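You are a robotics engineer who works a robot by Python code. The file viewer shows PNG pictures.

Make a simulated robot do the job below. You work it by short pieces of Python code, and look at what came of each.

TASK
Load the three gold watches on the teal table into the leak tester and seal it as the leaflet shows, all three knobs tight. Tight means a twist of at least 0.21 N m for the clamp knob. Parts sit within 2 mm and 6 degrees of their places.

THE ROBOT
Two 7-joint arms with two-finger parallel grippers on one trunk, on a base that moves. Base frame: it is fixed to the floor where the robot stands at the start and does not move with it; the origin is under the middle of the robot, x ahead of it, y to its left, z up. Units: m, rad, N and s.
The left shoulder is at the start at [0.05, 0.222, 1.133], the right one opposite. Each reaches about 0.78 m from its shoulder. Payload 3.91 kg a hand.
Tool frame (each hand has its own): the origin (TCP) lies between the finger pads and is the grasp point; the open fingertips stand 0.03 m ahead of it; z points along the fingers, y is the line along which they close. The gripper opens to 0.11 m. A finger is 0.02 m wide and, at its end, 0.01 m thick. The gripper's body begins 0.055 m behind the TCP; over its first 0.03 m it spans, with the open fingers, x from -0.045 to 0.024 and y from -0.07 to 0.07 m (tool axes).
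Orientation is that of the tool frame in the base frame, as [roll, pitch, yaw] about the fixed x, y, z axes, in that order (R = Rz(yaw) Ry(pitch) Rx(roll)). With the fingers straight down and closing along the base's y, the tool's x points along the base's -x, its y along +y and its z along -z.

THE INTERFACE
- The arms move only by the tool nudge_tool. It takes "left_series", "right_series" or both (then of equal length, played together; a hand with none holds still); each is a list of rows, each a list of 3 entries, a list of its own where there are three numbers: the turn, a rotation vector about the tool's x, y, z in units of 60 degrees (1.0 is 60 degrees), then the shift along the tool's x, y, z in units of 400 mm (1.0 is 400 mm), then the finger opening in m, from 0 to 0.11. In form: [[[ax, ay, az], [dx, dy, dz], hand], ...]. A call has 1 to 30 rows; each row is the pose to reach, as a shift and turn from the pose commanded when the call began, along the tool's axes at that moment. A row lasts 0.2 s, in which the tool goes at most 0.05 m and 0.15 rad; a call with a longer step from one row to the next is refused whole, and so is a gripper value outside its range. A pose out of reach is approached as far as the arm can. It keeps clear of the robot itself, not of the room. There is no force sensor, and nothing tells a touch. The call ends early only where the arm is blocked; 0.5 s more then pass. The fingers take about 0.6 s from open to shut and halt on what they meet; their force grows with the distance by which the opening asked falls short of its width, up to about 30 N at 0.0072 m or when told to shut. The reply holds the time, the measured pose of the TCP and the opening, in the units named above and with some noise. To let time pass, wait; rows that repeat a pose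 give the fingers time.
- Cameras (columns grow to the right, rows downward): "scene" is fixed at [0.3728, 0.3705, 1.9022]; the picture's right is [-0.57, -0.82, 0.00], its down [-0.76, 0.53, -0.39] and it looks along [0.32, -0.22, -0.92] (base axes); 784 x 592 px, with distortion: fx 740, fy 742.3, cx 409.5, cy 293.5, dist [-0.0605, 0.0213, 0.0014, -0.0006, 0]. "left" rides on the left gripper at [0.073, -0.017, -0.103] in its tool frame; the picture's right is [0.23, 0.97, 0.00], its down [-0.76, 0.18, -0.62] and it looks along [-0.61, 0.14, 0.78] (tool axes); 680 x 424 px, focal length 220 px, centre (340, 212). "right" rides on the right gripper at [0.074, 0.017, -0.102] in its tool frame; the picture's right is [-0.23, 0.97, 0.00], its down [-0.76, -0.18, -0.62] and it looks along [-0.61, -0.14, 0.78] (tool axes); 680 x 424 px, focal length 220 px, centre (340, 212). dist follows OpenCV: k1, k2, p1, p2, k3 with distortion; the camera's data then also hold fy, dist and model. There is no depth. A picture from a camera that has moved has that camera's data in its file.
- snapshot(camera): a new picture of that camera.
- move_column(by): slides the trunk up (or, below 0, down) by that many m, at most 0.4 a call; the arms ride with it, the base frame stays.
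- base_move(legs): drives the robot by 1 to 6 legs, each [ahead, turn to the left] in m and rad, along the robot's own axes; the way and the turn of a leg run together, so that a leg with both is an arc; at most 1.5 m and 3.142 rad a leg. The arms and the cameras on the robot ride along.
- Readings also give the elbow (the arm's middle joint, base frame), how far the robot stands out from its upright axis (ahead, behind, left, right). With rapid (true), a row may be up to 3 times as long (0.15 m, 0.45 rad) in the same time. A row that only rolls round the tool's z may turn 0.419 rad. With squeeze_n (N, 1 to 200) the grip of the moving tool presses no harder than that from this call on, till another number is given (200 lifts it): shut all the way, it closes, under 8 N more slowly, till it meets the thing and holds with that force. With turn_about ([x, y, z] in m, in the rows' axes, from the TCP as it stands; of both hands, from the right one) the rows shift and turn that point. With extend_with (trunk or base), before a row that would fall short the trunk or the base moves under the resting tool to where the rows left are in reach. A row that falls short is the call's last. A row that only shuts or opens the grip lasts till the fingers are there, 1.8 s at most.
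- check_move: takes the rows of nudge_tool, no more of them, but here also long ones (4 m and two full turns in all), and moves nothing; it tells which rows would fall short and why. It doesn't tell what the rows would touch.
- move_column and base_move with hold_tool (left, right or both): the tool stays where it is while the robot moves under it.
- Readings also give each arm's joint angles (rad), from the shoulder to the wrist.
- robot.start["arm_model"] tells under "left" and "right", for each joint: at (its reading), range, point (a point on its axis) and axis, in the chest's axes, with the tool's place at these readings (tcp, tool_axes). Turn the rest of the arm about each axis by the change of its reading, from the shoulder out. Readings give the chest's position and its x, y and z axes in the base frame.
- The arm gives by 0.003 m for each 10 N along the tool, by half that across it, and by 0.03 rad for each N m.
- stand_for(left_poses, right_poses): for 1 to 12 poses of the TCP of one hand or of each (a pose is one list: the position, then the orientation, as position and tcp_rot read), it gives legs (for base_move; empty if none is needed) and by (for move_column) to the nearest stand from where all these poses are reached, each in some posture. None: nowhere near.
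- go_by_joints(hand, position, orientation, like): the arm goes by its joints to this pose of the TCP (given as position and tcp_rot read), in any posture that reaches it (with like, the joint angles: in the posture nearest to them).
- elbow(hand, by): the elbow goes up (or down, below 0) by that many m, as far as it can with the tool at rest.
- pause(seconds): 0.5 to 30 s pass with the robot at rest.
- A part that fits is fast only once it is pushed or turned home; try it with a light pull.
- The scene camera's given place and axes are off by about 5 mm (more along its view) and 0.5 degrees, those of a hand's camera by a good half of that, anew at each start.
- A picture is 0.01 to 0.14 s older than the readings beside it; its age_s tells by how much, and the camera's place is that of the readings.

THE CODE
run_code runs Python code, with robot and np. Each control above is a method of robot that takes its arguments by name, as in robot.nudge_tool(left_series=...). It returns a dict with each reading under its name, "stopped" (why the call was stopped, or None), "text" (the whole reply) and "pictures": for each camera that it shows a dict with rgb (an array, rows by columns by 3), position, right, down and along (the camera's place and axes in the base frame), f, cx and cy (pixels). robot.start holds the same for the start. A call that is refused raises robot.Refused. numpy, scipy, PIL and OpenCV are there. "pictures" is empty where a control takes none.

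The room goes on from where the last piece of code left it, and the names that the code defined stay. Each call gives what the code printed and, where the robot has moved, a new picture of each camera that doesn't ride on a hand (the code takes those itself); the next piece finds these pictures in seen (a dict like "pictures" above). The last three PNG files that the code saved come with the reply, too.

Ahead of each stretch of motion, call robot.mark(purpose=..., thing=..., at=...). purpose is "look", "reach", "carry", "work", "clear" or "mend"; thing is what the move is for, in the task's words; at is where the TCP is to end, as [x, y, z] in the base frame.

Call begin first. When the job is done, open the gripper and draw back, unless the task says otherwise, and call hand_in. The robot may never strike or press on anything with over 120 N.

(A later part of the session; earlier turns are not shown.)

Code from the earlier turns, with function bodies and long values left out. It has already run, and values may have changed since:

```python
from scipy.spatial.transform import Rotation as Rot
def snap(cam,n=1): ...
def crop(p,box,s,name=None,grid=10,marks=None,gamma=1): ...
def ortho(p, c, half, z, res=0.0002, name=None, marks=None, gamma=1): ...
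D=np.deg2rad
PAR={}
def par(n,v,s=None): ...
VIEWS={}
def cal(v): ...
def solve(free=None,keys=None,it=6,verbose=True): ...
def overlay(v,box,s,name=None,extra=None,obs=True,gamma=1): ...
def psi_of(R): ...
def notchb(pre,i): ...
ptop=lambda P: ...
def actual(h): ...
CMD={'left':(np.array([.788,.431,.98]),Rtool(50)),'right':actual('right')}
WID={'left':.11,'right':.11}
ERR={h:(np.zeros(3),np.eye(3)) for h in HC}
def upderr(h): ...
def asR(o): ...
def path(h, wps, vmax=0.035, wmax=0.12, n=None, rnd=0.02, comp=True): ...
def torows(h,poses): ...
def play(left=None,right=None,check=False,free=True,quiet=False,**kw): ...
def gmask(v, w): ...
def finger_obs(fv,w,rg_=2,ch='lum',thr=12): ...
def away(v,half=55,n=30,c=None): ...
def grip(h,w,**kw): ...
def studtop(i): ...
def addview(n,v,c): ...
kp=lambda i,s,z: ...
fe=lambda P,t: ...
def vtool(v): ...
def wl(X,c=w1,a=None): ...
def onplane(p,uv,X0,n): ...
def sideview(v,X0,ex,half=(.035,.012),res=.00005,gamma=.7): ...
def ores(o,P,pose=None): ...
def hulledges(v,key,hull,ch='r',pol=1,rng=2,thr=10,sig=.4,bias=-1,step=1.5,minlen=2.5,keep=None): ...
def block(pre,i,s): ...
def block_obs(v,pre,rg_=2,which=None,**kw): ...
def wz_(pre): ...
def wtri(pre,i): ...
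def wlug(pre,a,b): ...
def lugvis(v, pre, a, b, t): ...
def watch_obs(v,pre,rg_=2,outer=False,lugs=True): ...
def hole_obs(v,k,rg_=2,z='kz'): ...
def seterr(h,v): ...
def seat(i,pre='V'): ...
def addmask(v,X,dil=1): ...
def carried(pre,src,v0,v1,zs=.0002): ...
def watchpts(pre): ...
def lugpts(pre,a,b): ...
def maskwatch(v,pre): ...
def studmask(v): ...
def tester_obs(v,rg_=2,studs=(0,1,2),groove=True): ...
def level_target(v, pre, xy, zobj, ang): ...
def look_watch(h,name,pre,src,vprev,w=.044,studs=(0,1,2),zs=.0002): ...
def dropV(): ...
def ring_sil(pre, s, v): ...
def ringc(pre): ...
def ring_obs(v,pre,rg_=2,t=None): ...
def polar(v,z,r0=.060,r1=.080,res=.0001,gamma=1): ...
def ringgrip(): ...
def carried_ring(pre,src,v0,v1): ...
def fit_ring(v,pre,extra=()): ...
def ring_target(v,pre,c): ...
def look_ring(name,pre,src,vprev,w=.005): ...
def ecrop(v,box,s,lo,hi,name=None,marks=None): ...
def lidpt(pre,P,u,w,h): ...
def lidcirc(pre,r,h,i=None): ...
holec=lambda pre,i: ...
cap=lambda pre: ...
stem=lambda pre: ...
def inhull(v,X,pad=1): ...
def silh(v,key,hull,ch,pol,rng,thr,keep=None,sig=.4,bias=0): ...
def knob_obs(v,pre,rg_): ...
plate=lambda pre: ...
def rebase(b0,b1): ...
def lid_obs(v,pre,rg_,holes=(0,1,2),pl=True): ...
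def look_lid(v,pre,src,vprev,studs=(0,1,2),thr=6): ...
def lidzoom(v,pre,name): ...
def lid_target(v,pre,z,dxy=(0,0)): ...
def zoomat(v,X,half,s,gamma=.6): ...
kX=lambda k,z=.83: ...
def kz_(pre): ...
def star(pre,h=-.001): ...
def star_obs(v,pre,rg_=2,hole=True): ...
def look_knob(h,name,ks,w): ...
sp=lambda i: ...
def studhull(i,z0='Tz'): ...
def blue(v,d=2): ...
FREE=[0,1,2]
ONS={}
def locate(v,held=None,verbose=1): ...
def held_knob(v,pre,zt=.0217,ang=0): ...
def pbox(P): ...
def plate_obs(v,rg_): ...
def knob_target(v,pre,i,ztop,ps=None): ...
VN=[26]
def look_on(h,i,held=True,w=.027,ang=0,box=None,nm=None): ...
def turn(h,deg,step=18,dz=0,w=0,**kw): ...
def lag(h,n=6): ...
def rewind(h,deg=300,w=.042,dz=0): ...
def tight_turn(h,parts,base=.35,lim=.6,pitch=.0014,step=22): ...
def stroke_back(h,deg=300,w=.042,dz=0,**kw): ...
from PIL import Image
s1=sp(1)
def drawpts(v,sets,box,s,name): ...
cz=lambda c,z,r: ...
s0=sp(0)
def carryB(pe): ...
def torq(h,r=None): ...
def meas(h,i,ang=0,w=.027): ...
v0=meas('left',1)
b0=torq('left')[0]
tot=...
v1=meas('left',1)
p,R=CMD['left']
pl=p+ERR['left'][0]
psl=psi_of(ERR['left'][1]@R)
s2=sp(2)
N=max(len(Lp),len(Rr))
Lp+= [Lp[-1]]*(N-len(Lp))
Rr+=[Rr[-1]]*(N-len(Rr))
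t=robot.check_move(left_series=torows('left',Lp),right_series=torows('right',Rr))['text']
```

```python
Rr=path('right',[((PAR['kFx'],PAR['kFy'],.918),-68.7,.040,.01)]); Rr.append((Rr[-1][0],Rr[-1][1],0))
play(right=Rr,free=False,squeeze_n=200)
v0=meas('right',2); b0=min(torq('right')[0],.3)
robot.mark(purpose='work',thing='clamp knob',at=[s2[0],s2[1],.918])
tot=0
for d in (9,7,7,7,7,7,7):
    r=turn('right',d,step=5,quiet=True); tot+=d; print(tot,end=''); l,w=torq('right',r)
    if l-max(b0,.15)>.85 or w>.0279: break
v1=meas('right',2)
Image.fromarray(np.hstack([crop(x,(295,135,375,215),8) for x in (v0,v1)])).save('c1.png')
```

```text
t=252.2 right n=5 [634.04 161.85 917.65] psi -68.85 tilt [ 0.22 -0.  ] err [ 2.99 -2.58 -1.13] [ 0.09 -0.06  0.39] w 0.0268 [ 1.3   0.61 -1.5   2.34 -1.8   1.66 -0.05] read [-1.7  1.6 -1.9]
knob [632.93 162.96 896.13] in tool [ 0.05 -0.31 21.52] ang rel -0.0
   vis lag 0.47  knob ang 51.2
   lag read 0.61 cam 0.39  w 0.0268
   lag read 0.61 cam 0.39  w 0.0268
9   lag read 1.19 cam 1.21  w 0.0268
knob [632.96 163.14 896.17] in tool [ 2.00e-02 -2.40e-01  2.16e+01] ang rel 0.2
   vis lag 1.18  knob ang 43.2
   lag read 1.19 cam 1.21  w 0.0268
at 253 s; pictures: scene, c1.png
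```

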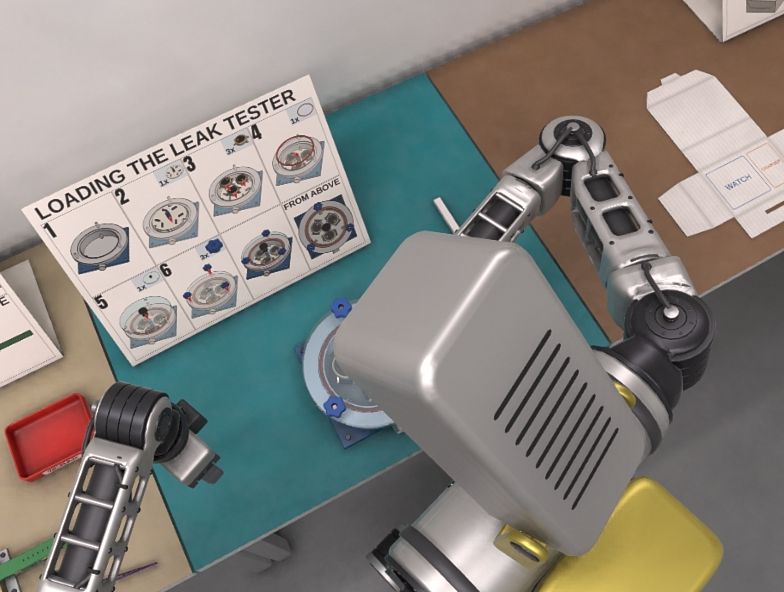

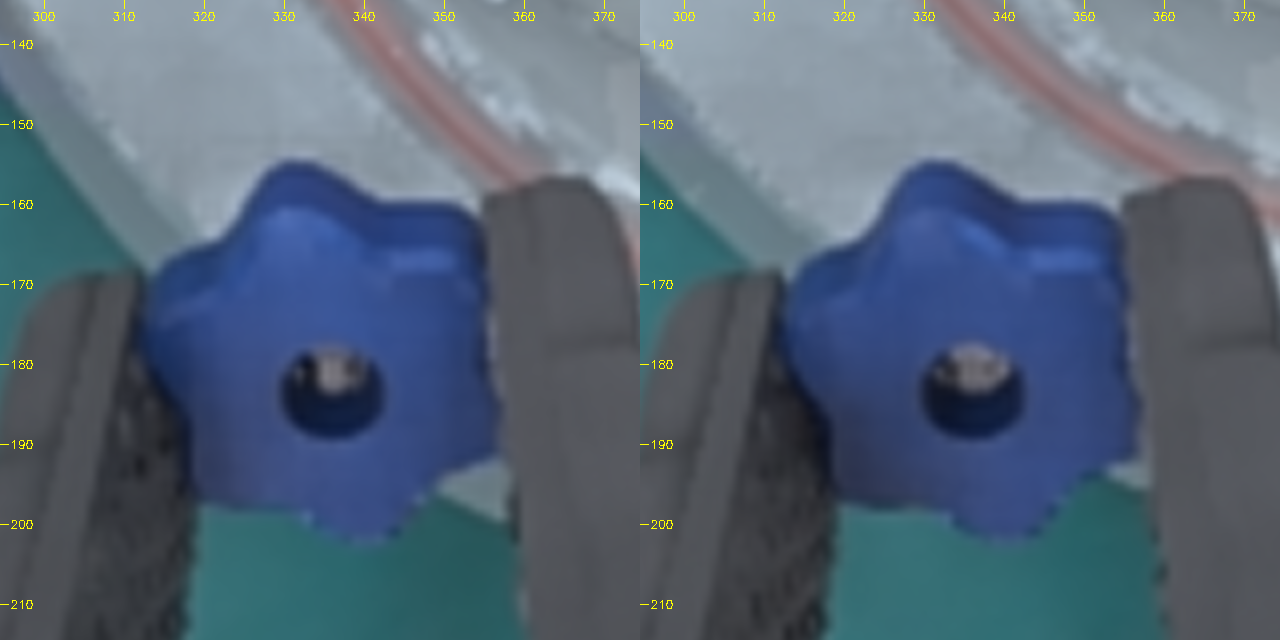

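```python
robot.mark(purpose='clear',thing='clamp knob',at=[0.69,0.0,.98])
grip('right',.045)
v2=meas('right',2,w=.045)
```

```text
t=253.6 right n=1 [633.43 161.52 918.17] psi -78.18 tilt [0.18 0.02] err [ 2.38 -2.91 -0.61] [ 0.11 -0.02  0.05] w 0.0449 [ 1.28  0.61 -1.49  2.34 -1.8   1.68  0.11] read [-1.1  1.8 -2.5]
knob [632.88 162.92 896.01] in tool [-0.05 -0.4  21.67] ang rel 1.1
   vis lag 0.05  knob ang 42.9
   lag read 0.10 cam 0.05  w 0.0449
at 254 s; pictures: scene
```

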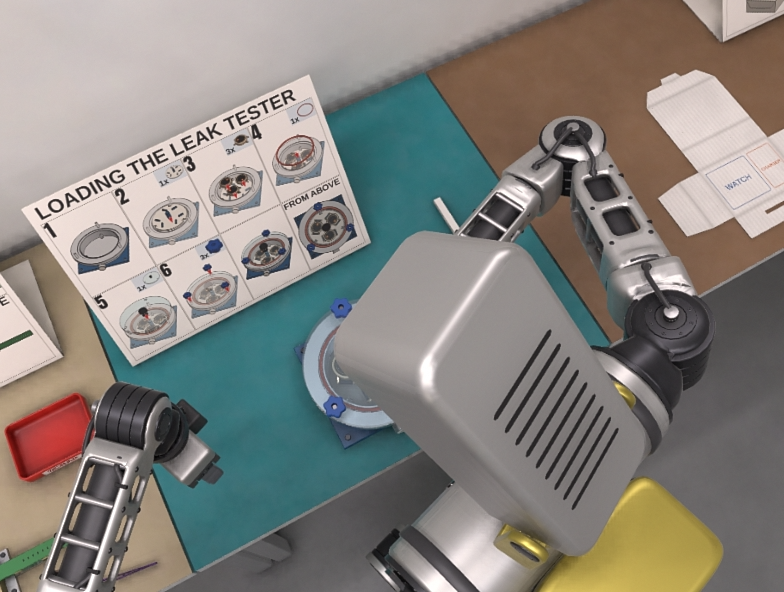

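```python
p,R=CMD['right']; ERR['right']=(np.array([.002,-.0016,-.0008]),Rot.from_rotvec(np.deg2rad([.12,.05,.3])).as_matrix())
pr=p+ERR['right'][0]; print(pr)
Rr=path('right',[(pr+[0,0,.038],-77,.044,.02),((s0[0],s0[1],.956),-62,.042),((s0[0],s0[1],.935),-62,.042,.015)],wmax=.14)
t=robot.check_move(right_series=torows('right',Rr))['text']; print(t)
if 'short' not in t:
    robot.mark(purpose='reach',thing='clamp knob',at=[s0[0],s0[1],.918])
    play(right=Rr)
    name='R%d'%VN[0]; VN[0]+=1; v=snap('right',8); addview(name,v,'R'); gmask(v,.042); locate(v); seterr('right',v)
    par('kGx',s0[0]);par('kGy',s0[1]);par('kGz',.8966,.0003);par('kGang',D(58.))
    for rg_ in (2.5,1.5):
        star_obs(v,'kG',rg_); solve(free=lambda n:n in['kG'+c for c in('x','y','z','ang')],keys=lambda k:k[0]==v['name'] and k[1].startswith('kG'),verbose=0,it=3)
    print([PAR['kG'+c] for c in 'xyz'],np.rad2deg(PAR['kGang']))
    overlay(v,(0,0,680,424),2,'c1.png')
```

```text
[0.63304863 0.16282568 0.9179785 ]
every row is in reach
t=256.1 right n=10 [770.8  224.01 933.69] psi -62.04 tilt [ 0.01 -0.14] err [ 2.76 -0.49 -2.11] [-0.02  0.04  0.26] w 0.0431 [ 1.38  0.42 -1.44  1.73 -1.73  1.66 -0.58] read [-1.8  1.  -1.3]
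R60/fl2:0.63 R60/qin:0.31 R60/plate:0.51
vis [770.04 224.1  933.48] psi -62.01 tilt [-0.04 -0.22] err [ 2.   -0.41 -2.32] [-0.1   0.09  0.29]
[np.float64(0.7696144331537537), np.float64(0.22343094590270146), np.float64(0.8963594300028627)] 58.59089971954192
at 256 s; pictures: scene, c1.png
```

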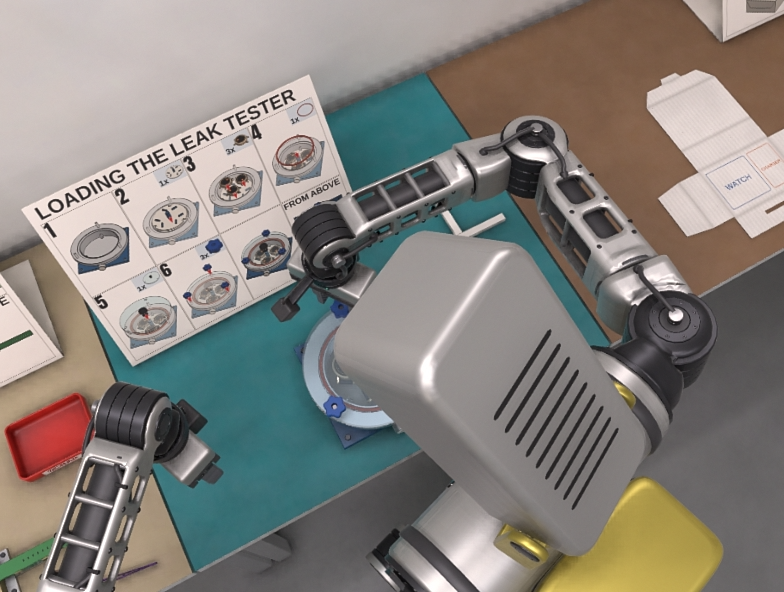

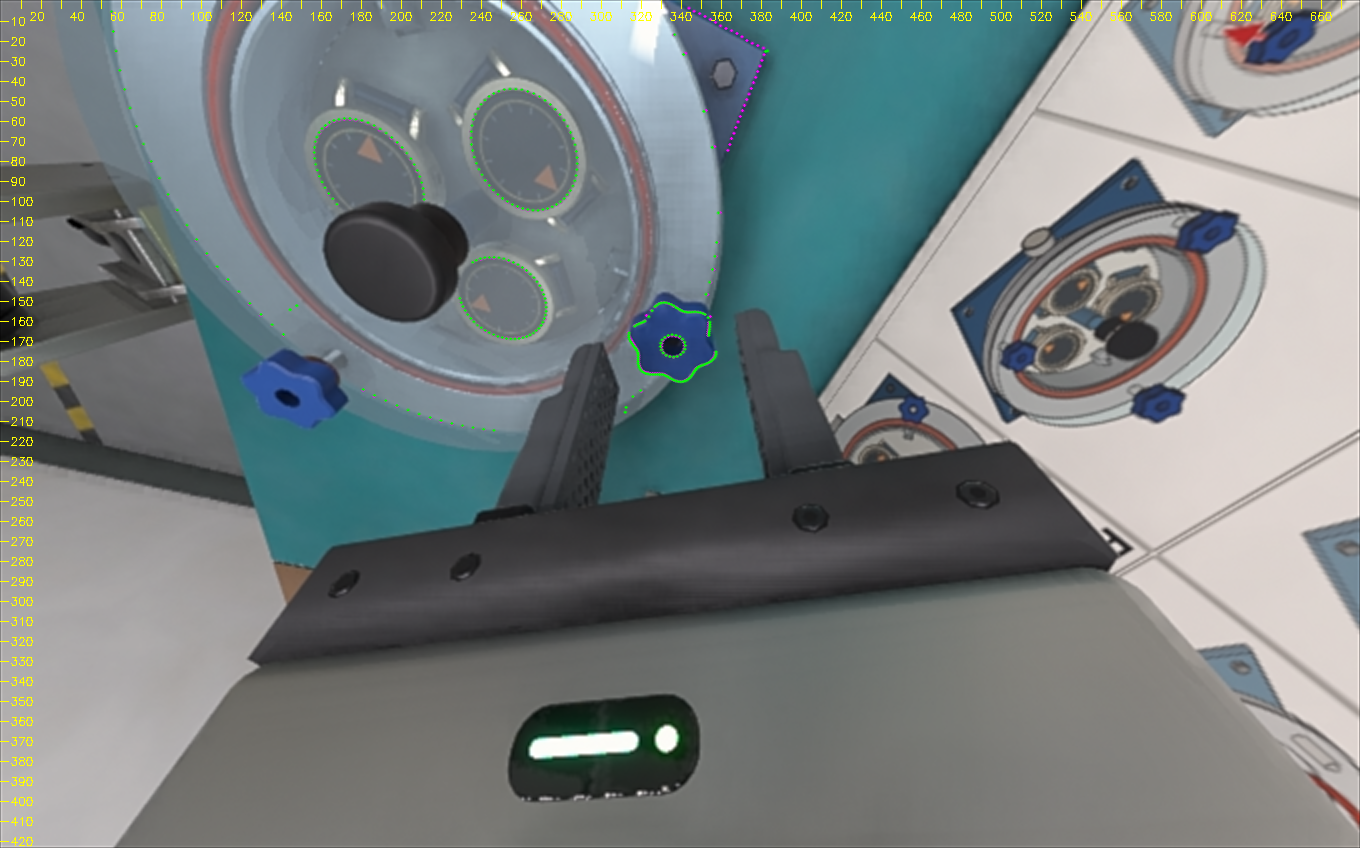

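```python
Rr=path('right',[((PAR['kGx'],PAR['kGy'],.918),-61.8,.040,.01)]); Rr.append((Rr[-1][0],Rr[-1][1],0))
play(right=Rr,free=False,squeeze_n=200)
v0=meas('right',0)
robot.mark(purpose='work',thing='clamp knob',at=[s0[0],s0[1],.918])
turn('right',2,step=1,quiet=True)
v1=meas('right',0)
```

```text
t=257.7 right n=5 [770.03 221.8  918.97] psi -61.63 tilt [0.18 0.39] err [ 2.41 -2.04 -1.35] [ 0.29 -0.1   0.46] w 0.027 [ 1.36  0.42 -1.45  1.74 -1.76  1.62 -0.59] read [-2.1  0.4 -1.2]
knob [769.39 223.63 896.83] in tool [ 0.29 -0.18 22.22] ang rel -0.1
   vis lag 0.53  knob ang 58.3
   lag read 0.58 cam 0.46  w 0.0270
knob [769.4  223.56 896.95] in tool [ 0.11 -0.14 22.23] ang rel 0.3
   vis lag 1.43  knob ang 57.7
   lag read 1.49 cam 1.34  w 0.0269
at 258 s; pictures: scene
```

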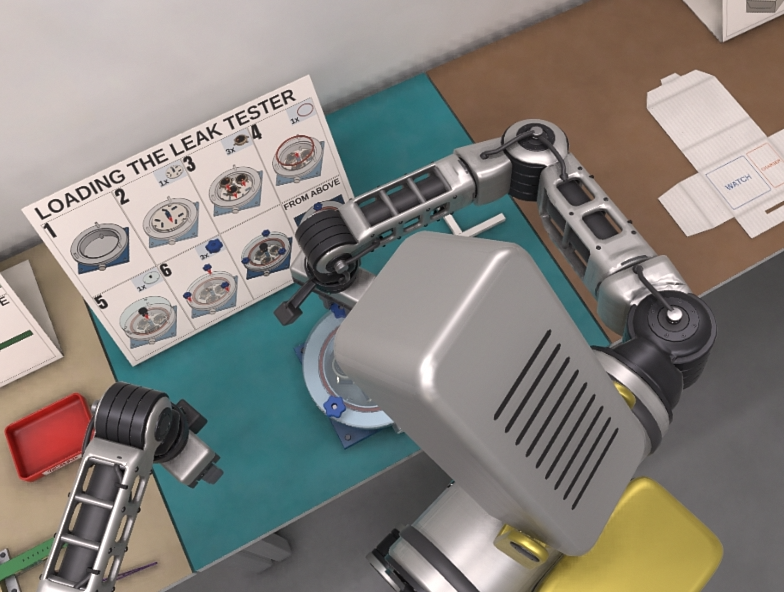

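```python
p,R=CMD['right']; pr=p+ERR['right'][0]
Rr=[(p,R,.045)]; WID['right']=.045
Rr+=path('right',[(pr+[0,0,.04],-64,.045,.02),((.755,.12,.98),-45,.06),((.73,.01,.99),-20,.07)],wmax=.14)
t=robot.check_move(right_series=torows('right',Rr))['text']; print(t)
if 'short' not in t:
    robot.mark(purpose='clear',thing='clamp knob',at=[.73,.01,.99])
    play(right=Rr)
    vr=snap('right',8); vl=snap('left',8)
    crop(vr,(0,0,680,424),2,'c1.png'); crop(vl,(0,0,680,424),2,'c2.png')
    S0=VIEWS['S0']; Image.fromarray(np.clip(S0['rgb'],0,255).astype(np.uint8)).save('c3.png')
```

```text
every row is in reach
t=261.5 right n=11 [731.63   9.85 990.37] psi -19.92 tilt [-0.03  0.41] err [ 3.64 -0.56 -1.95] [0.32 0.11 0.37] w 0.0699 [ 1.4   1.18 -1.27  2.22 -1.54  1.72 -1.59] read [-2.2  0.5 -1.3]
at 262 s; pictures: scene, c1.png, c2.png, c3.png
```

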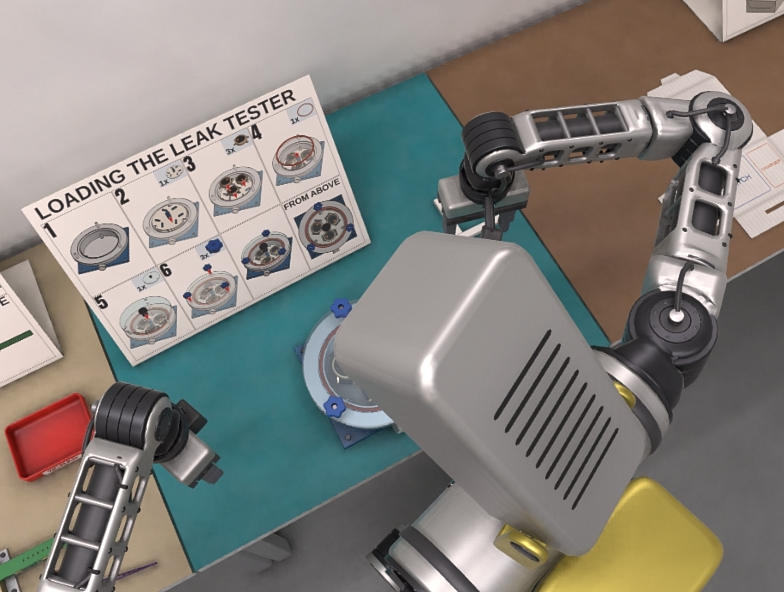

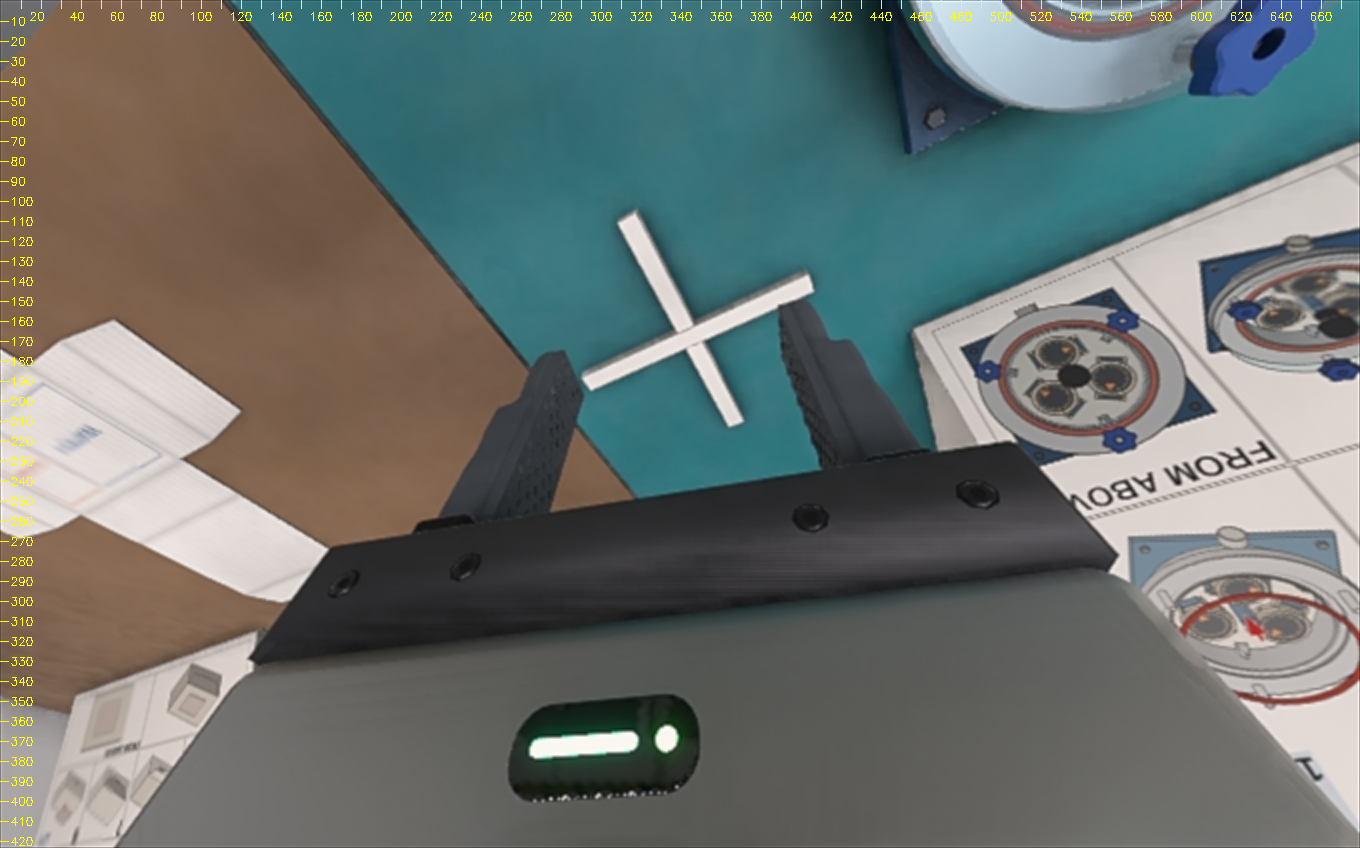

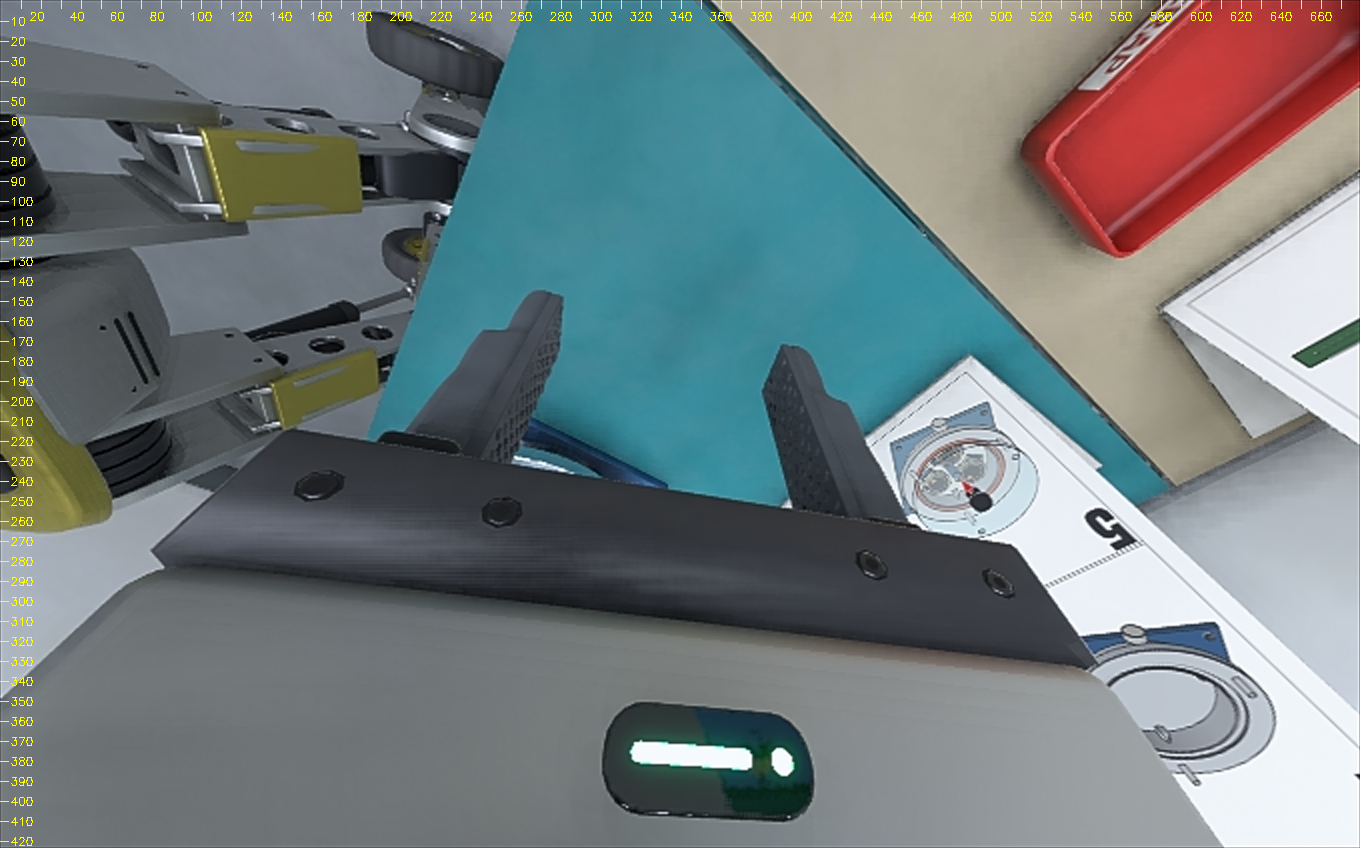

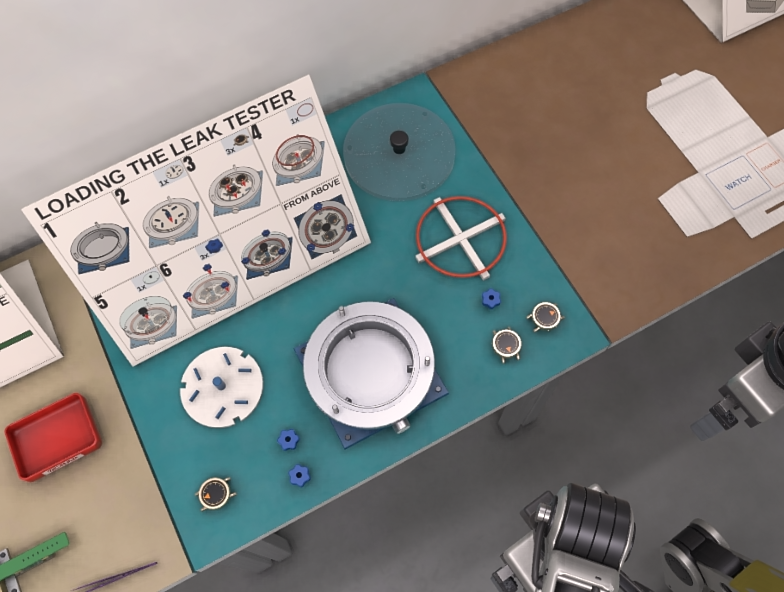

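```python
v=VIEWS['R60']
o=ortho(cal(v),(PAR['Tx'],PAR['Ty']),.115,PAR['pz'] if 'pz' in PAR else .855,.0003,'c1.png')
c=crop(vr,(470,130,620,245),7,grid=0); Image.fromarray(np.rot90(c,2)).save('c2.png')
print({k:round(float(PAR[k]),4) for k in ('kEz','kFz','kGz')})
```

```text
{'kEz': 0.8963, 'kFz': 0.8965, 'kGz': 0.8964}
at 262 s; pictures: c1.png, c2.png
```

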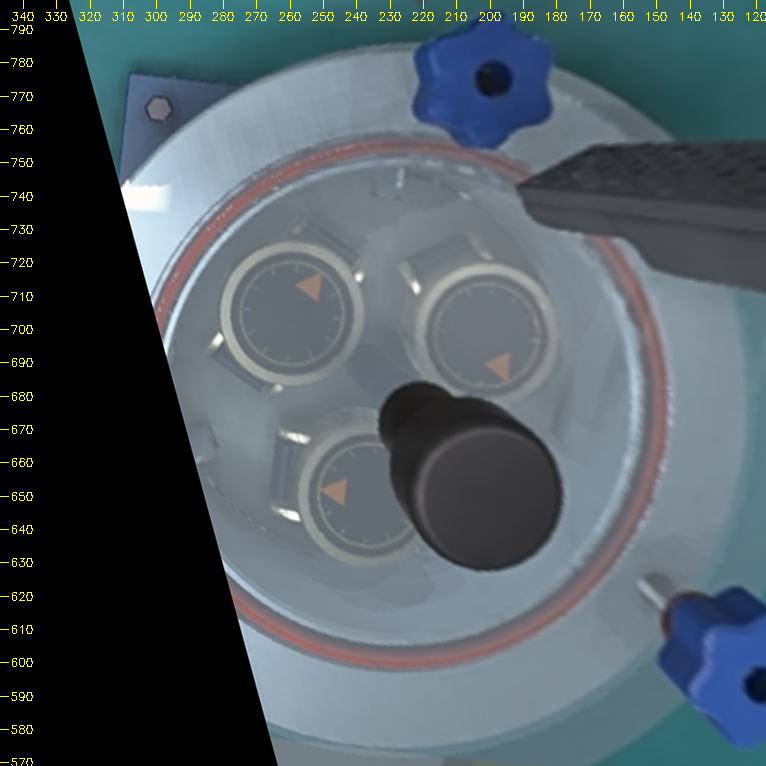

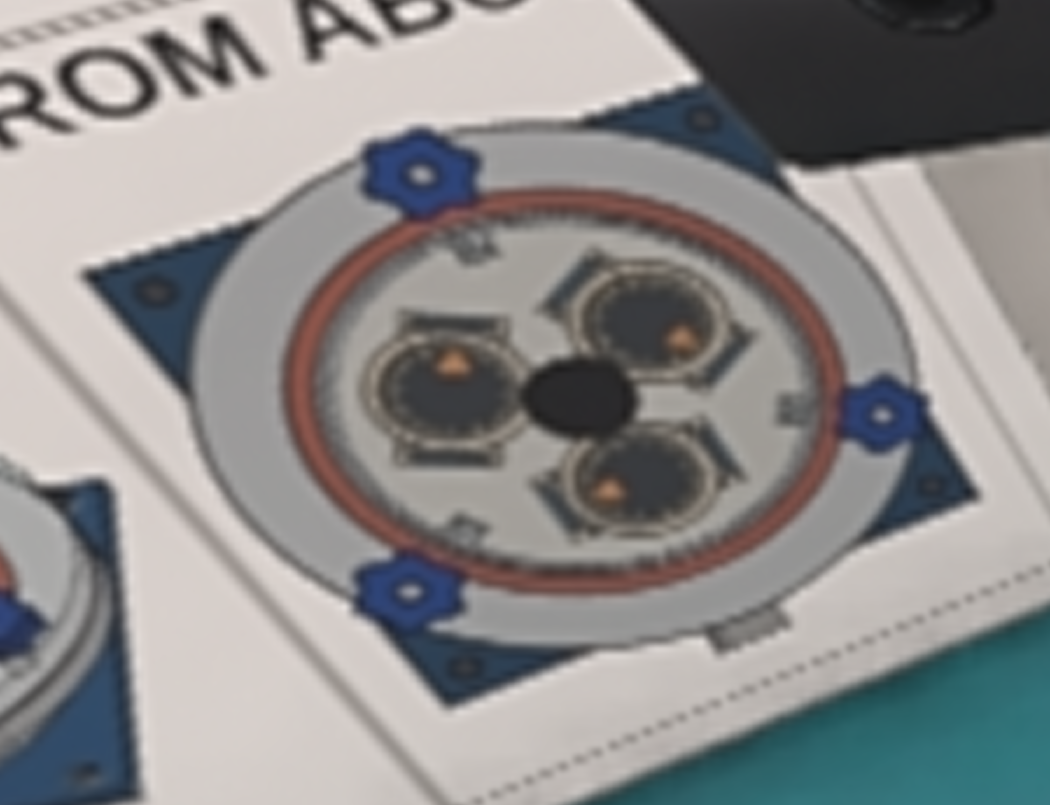

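Request:
hand_in()

```text
Handed in.
```

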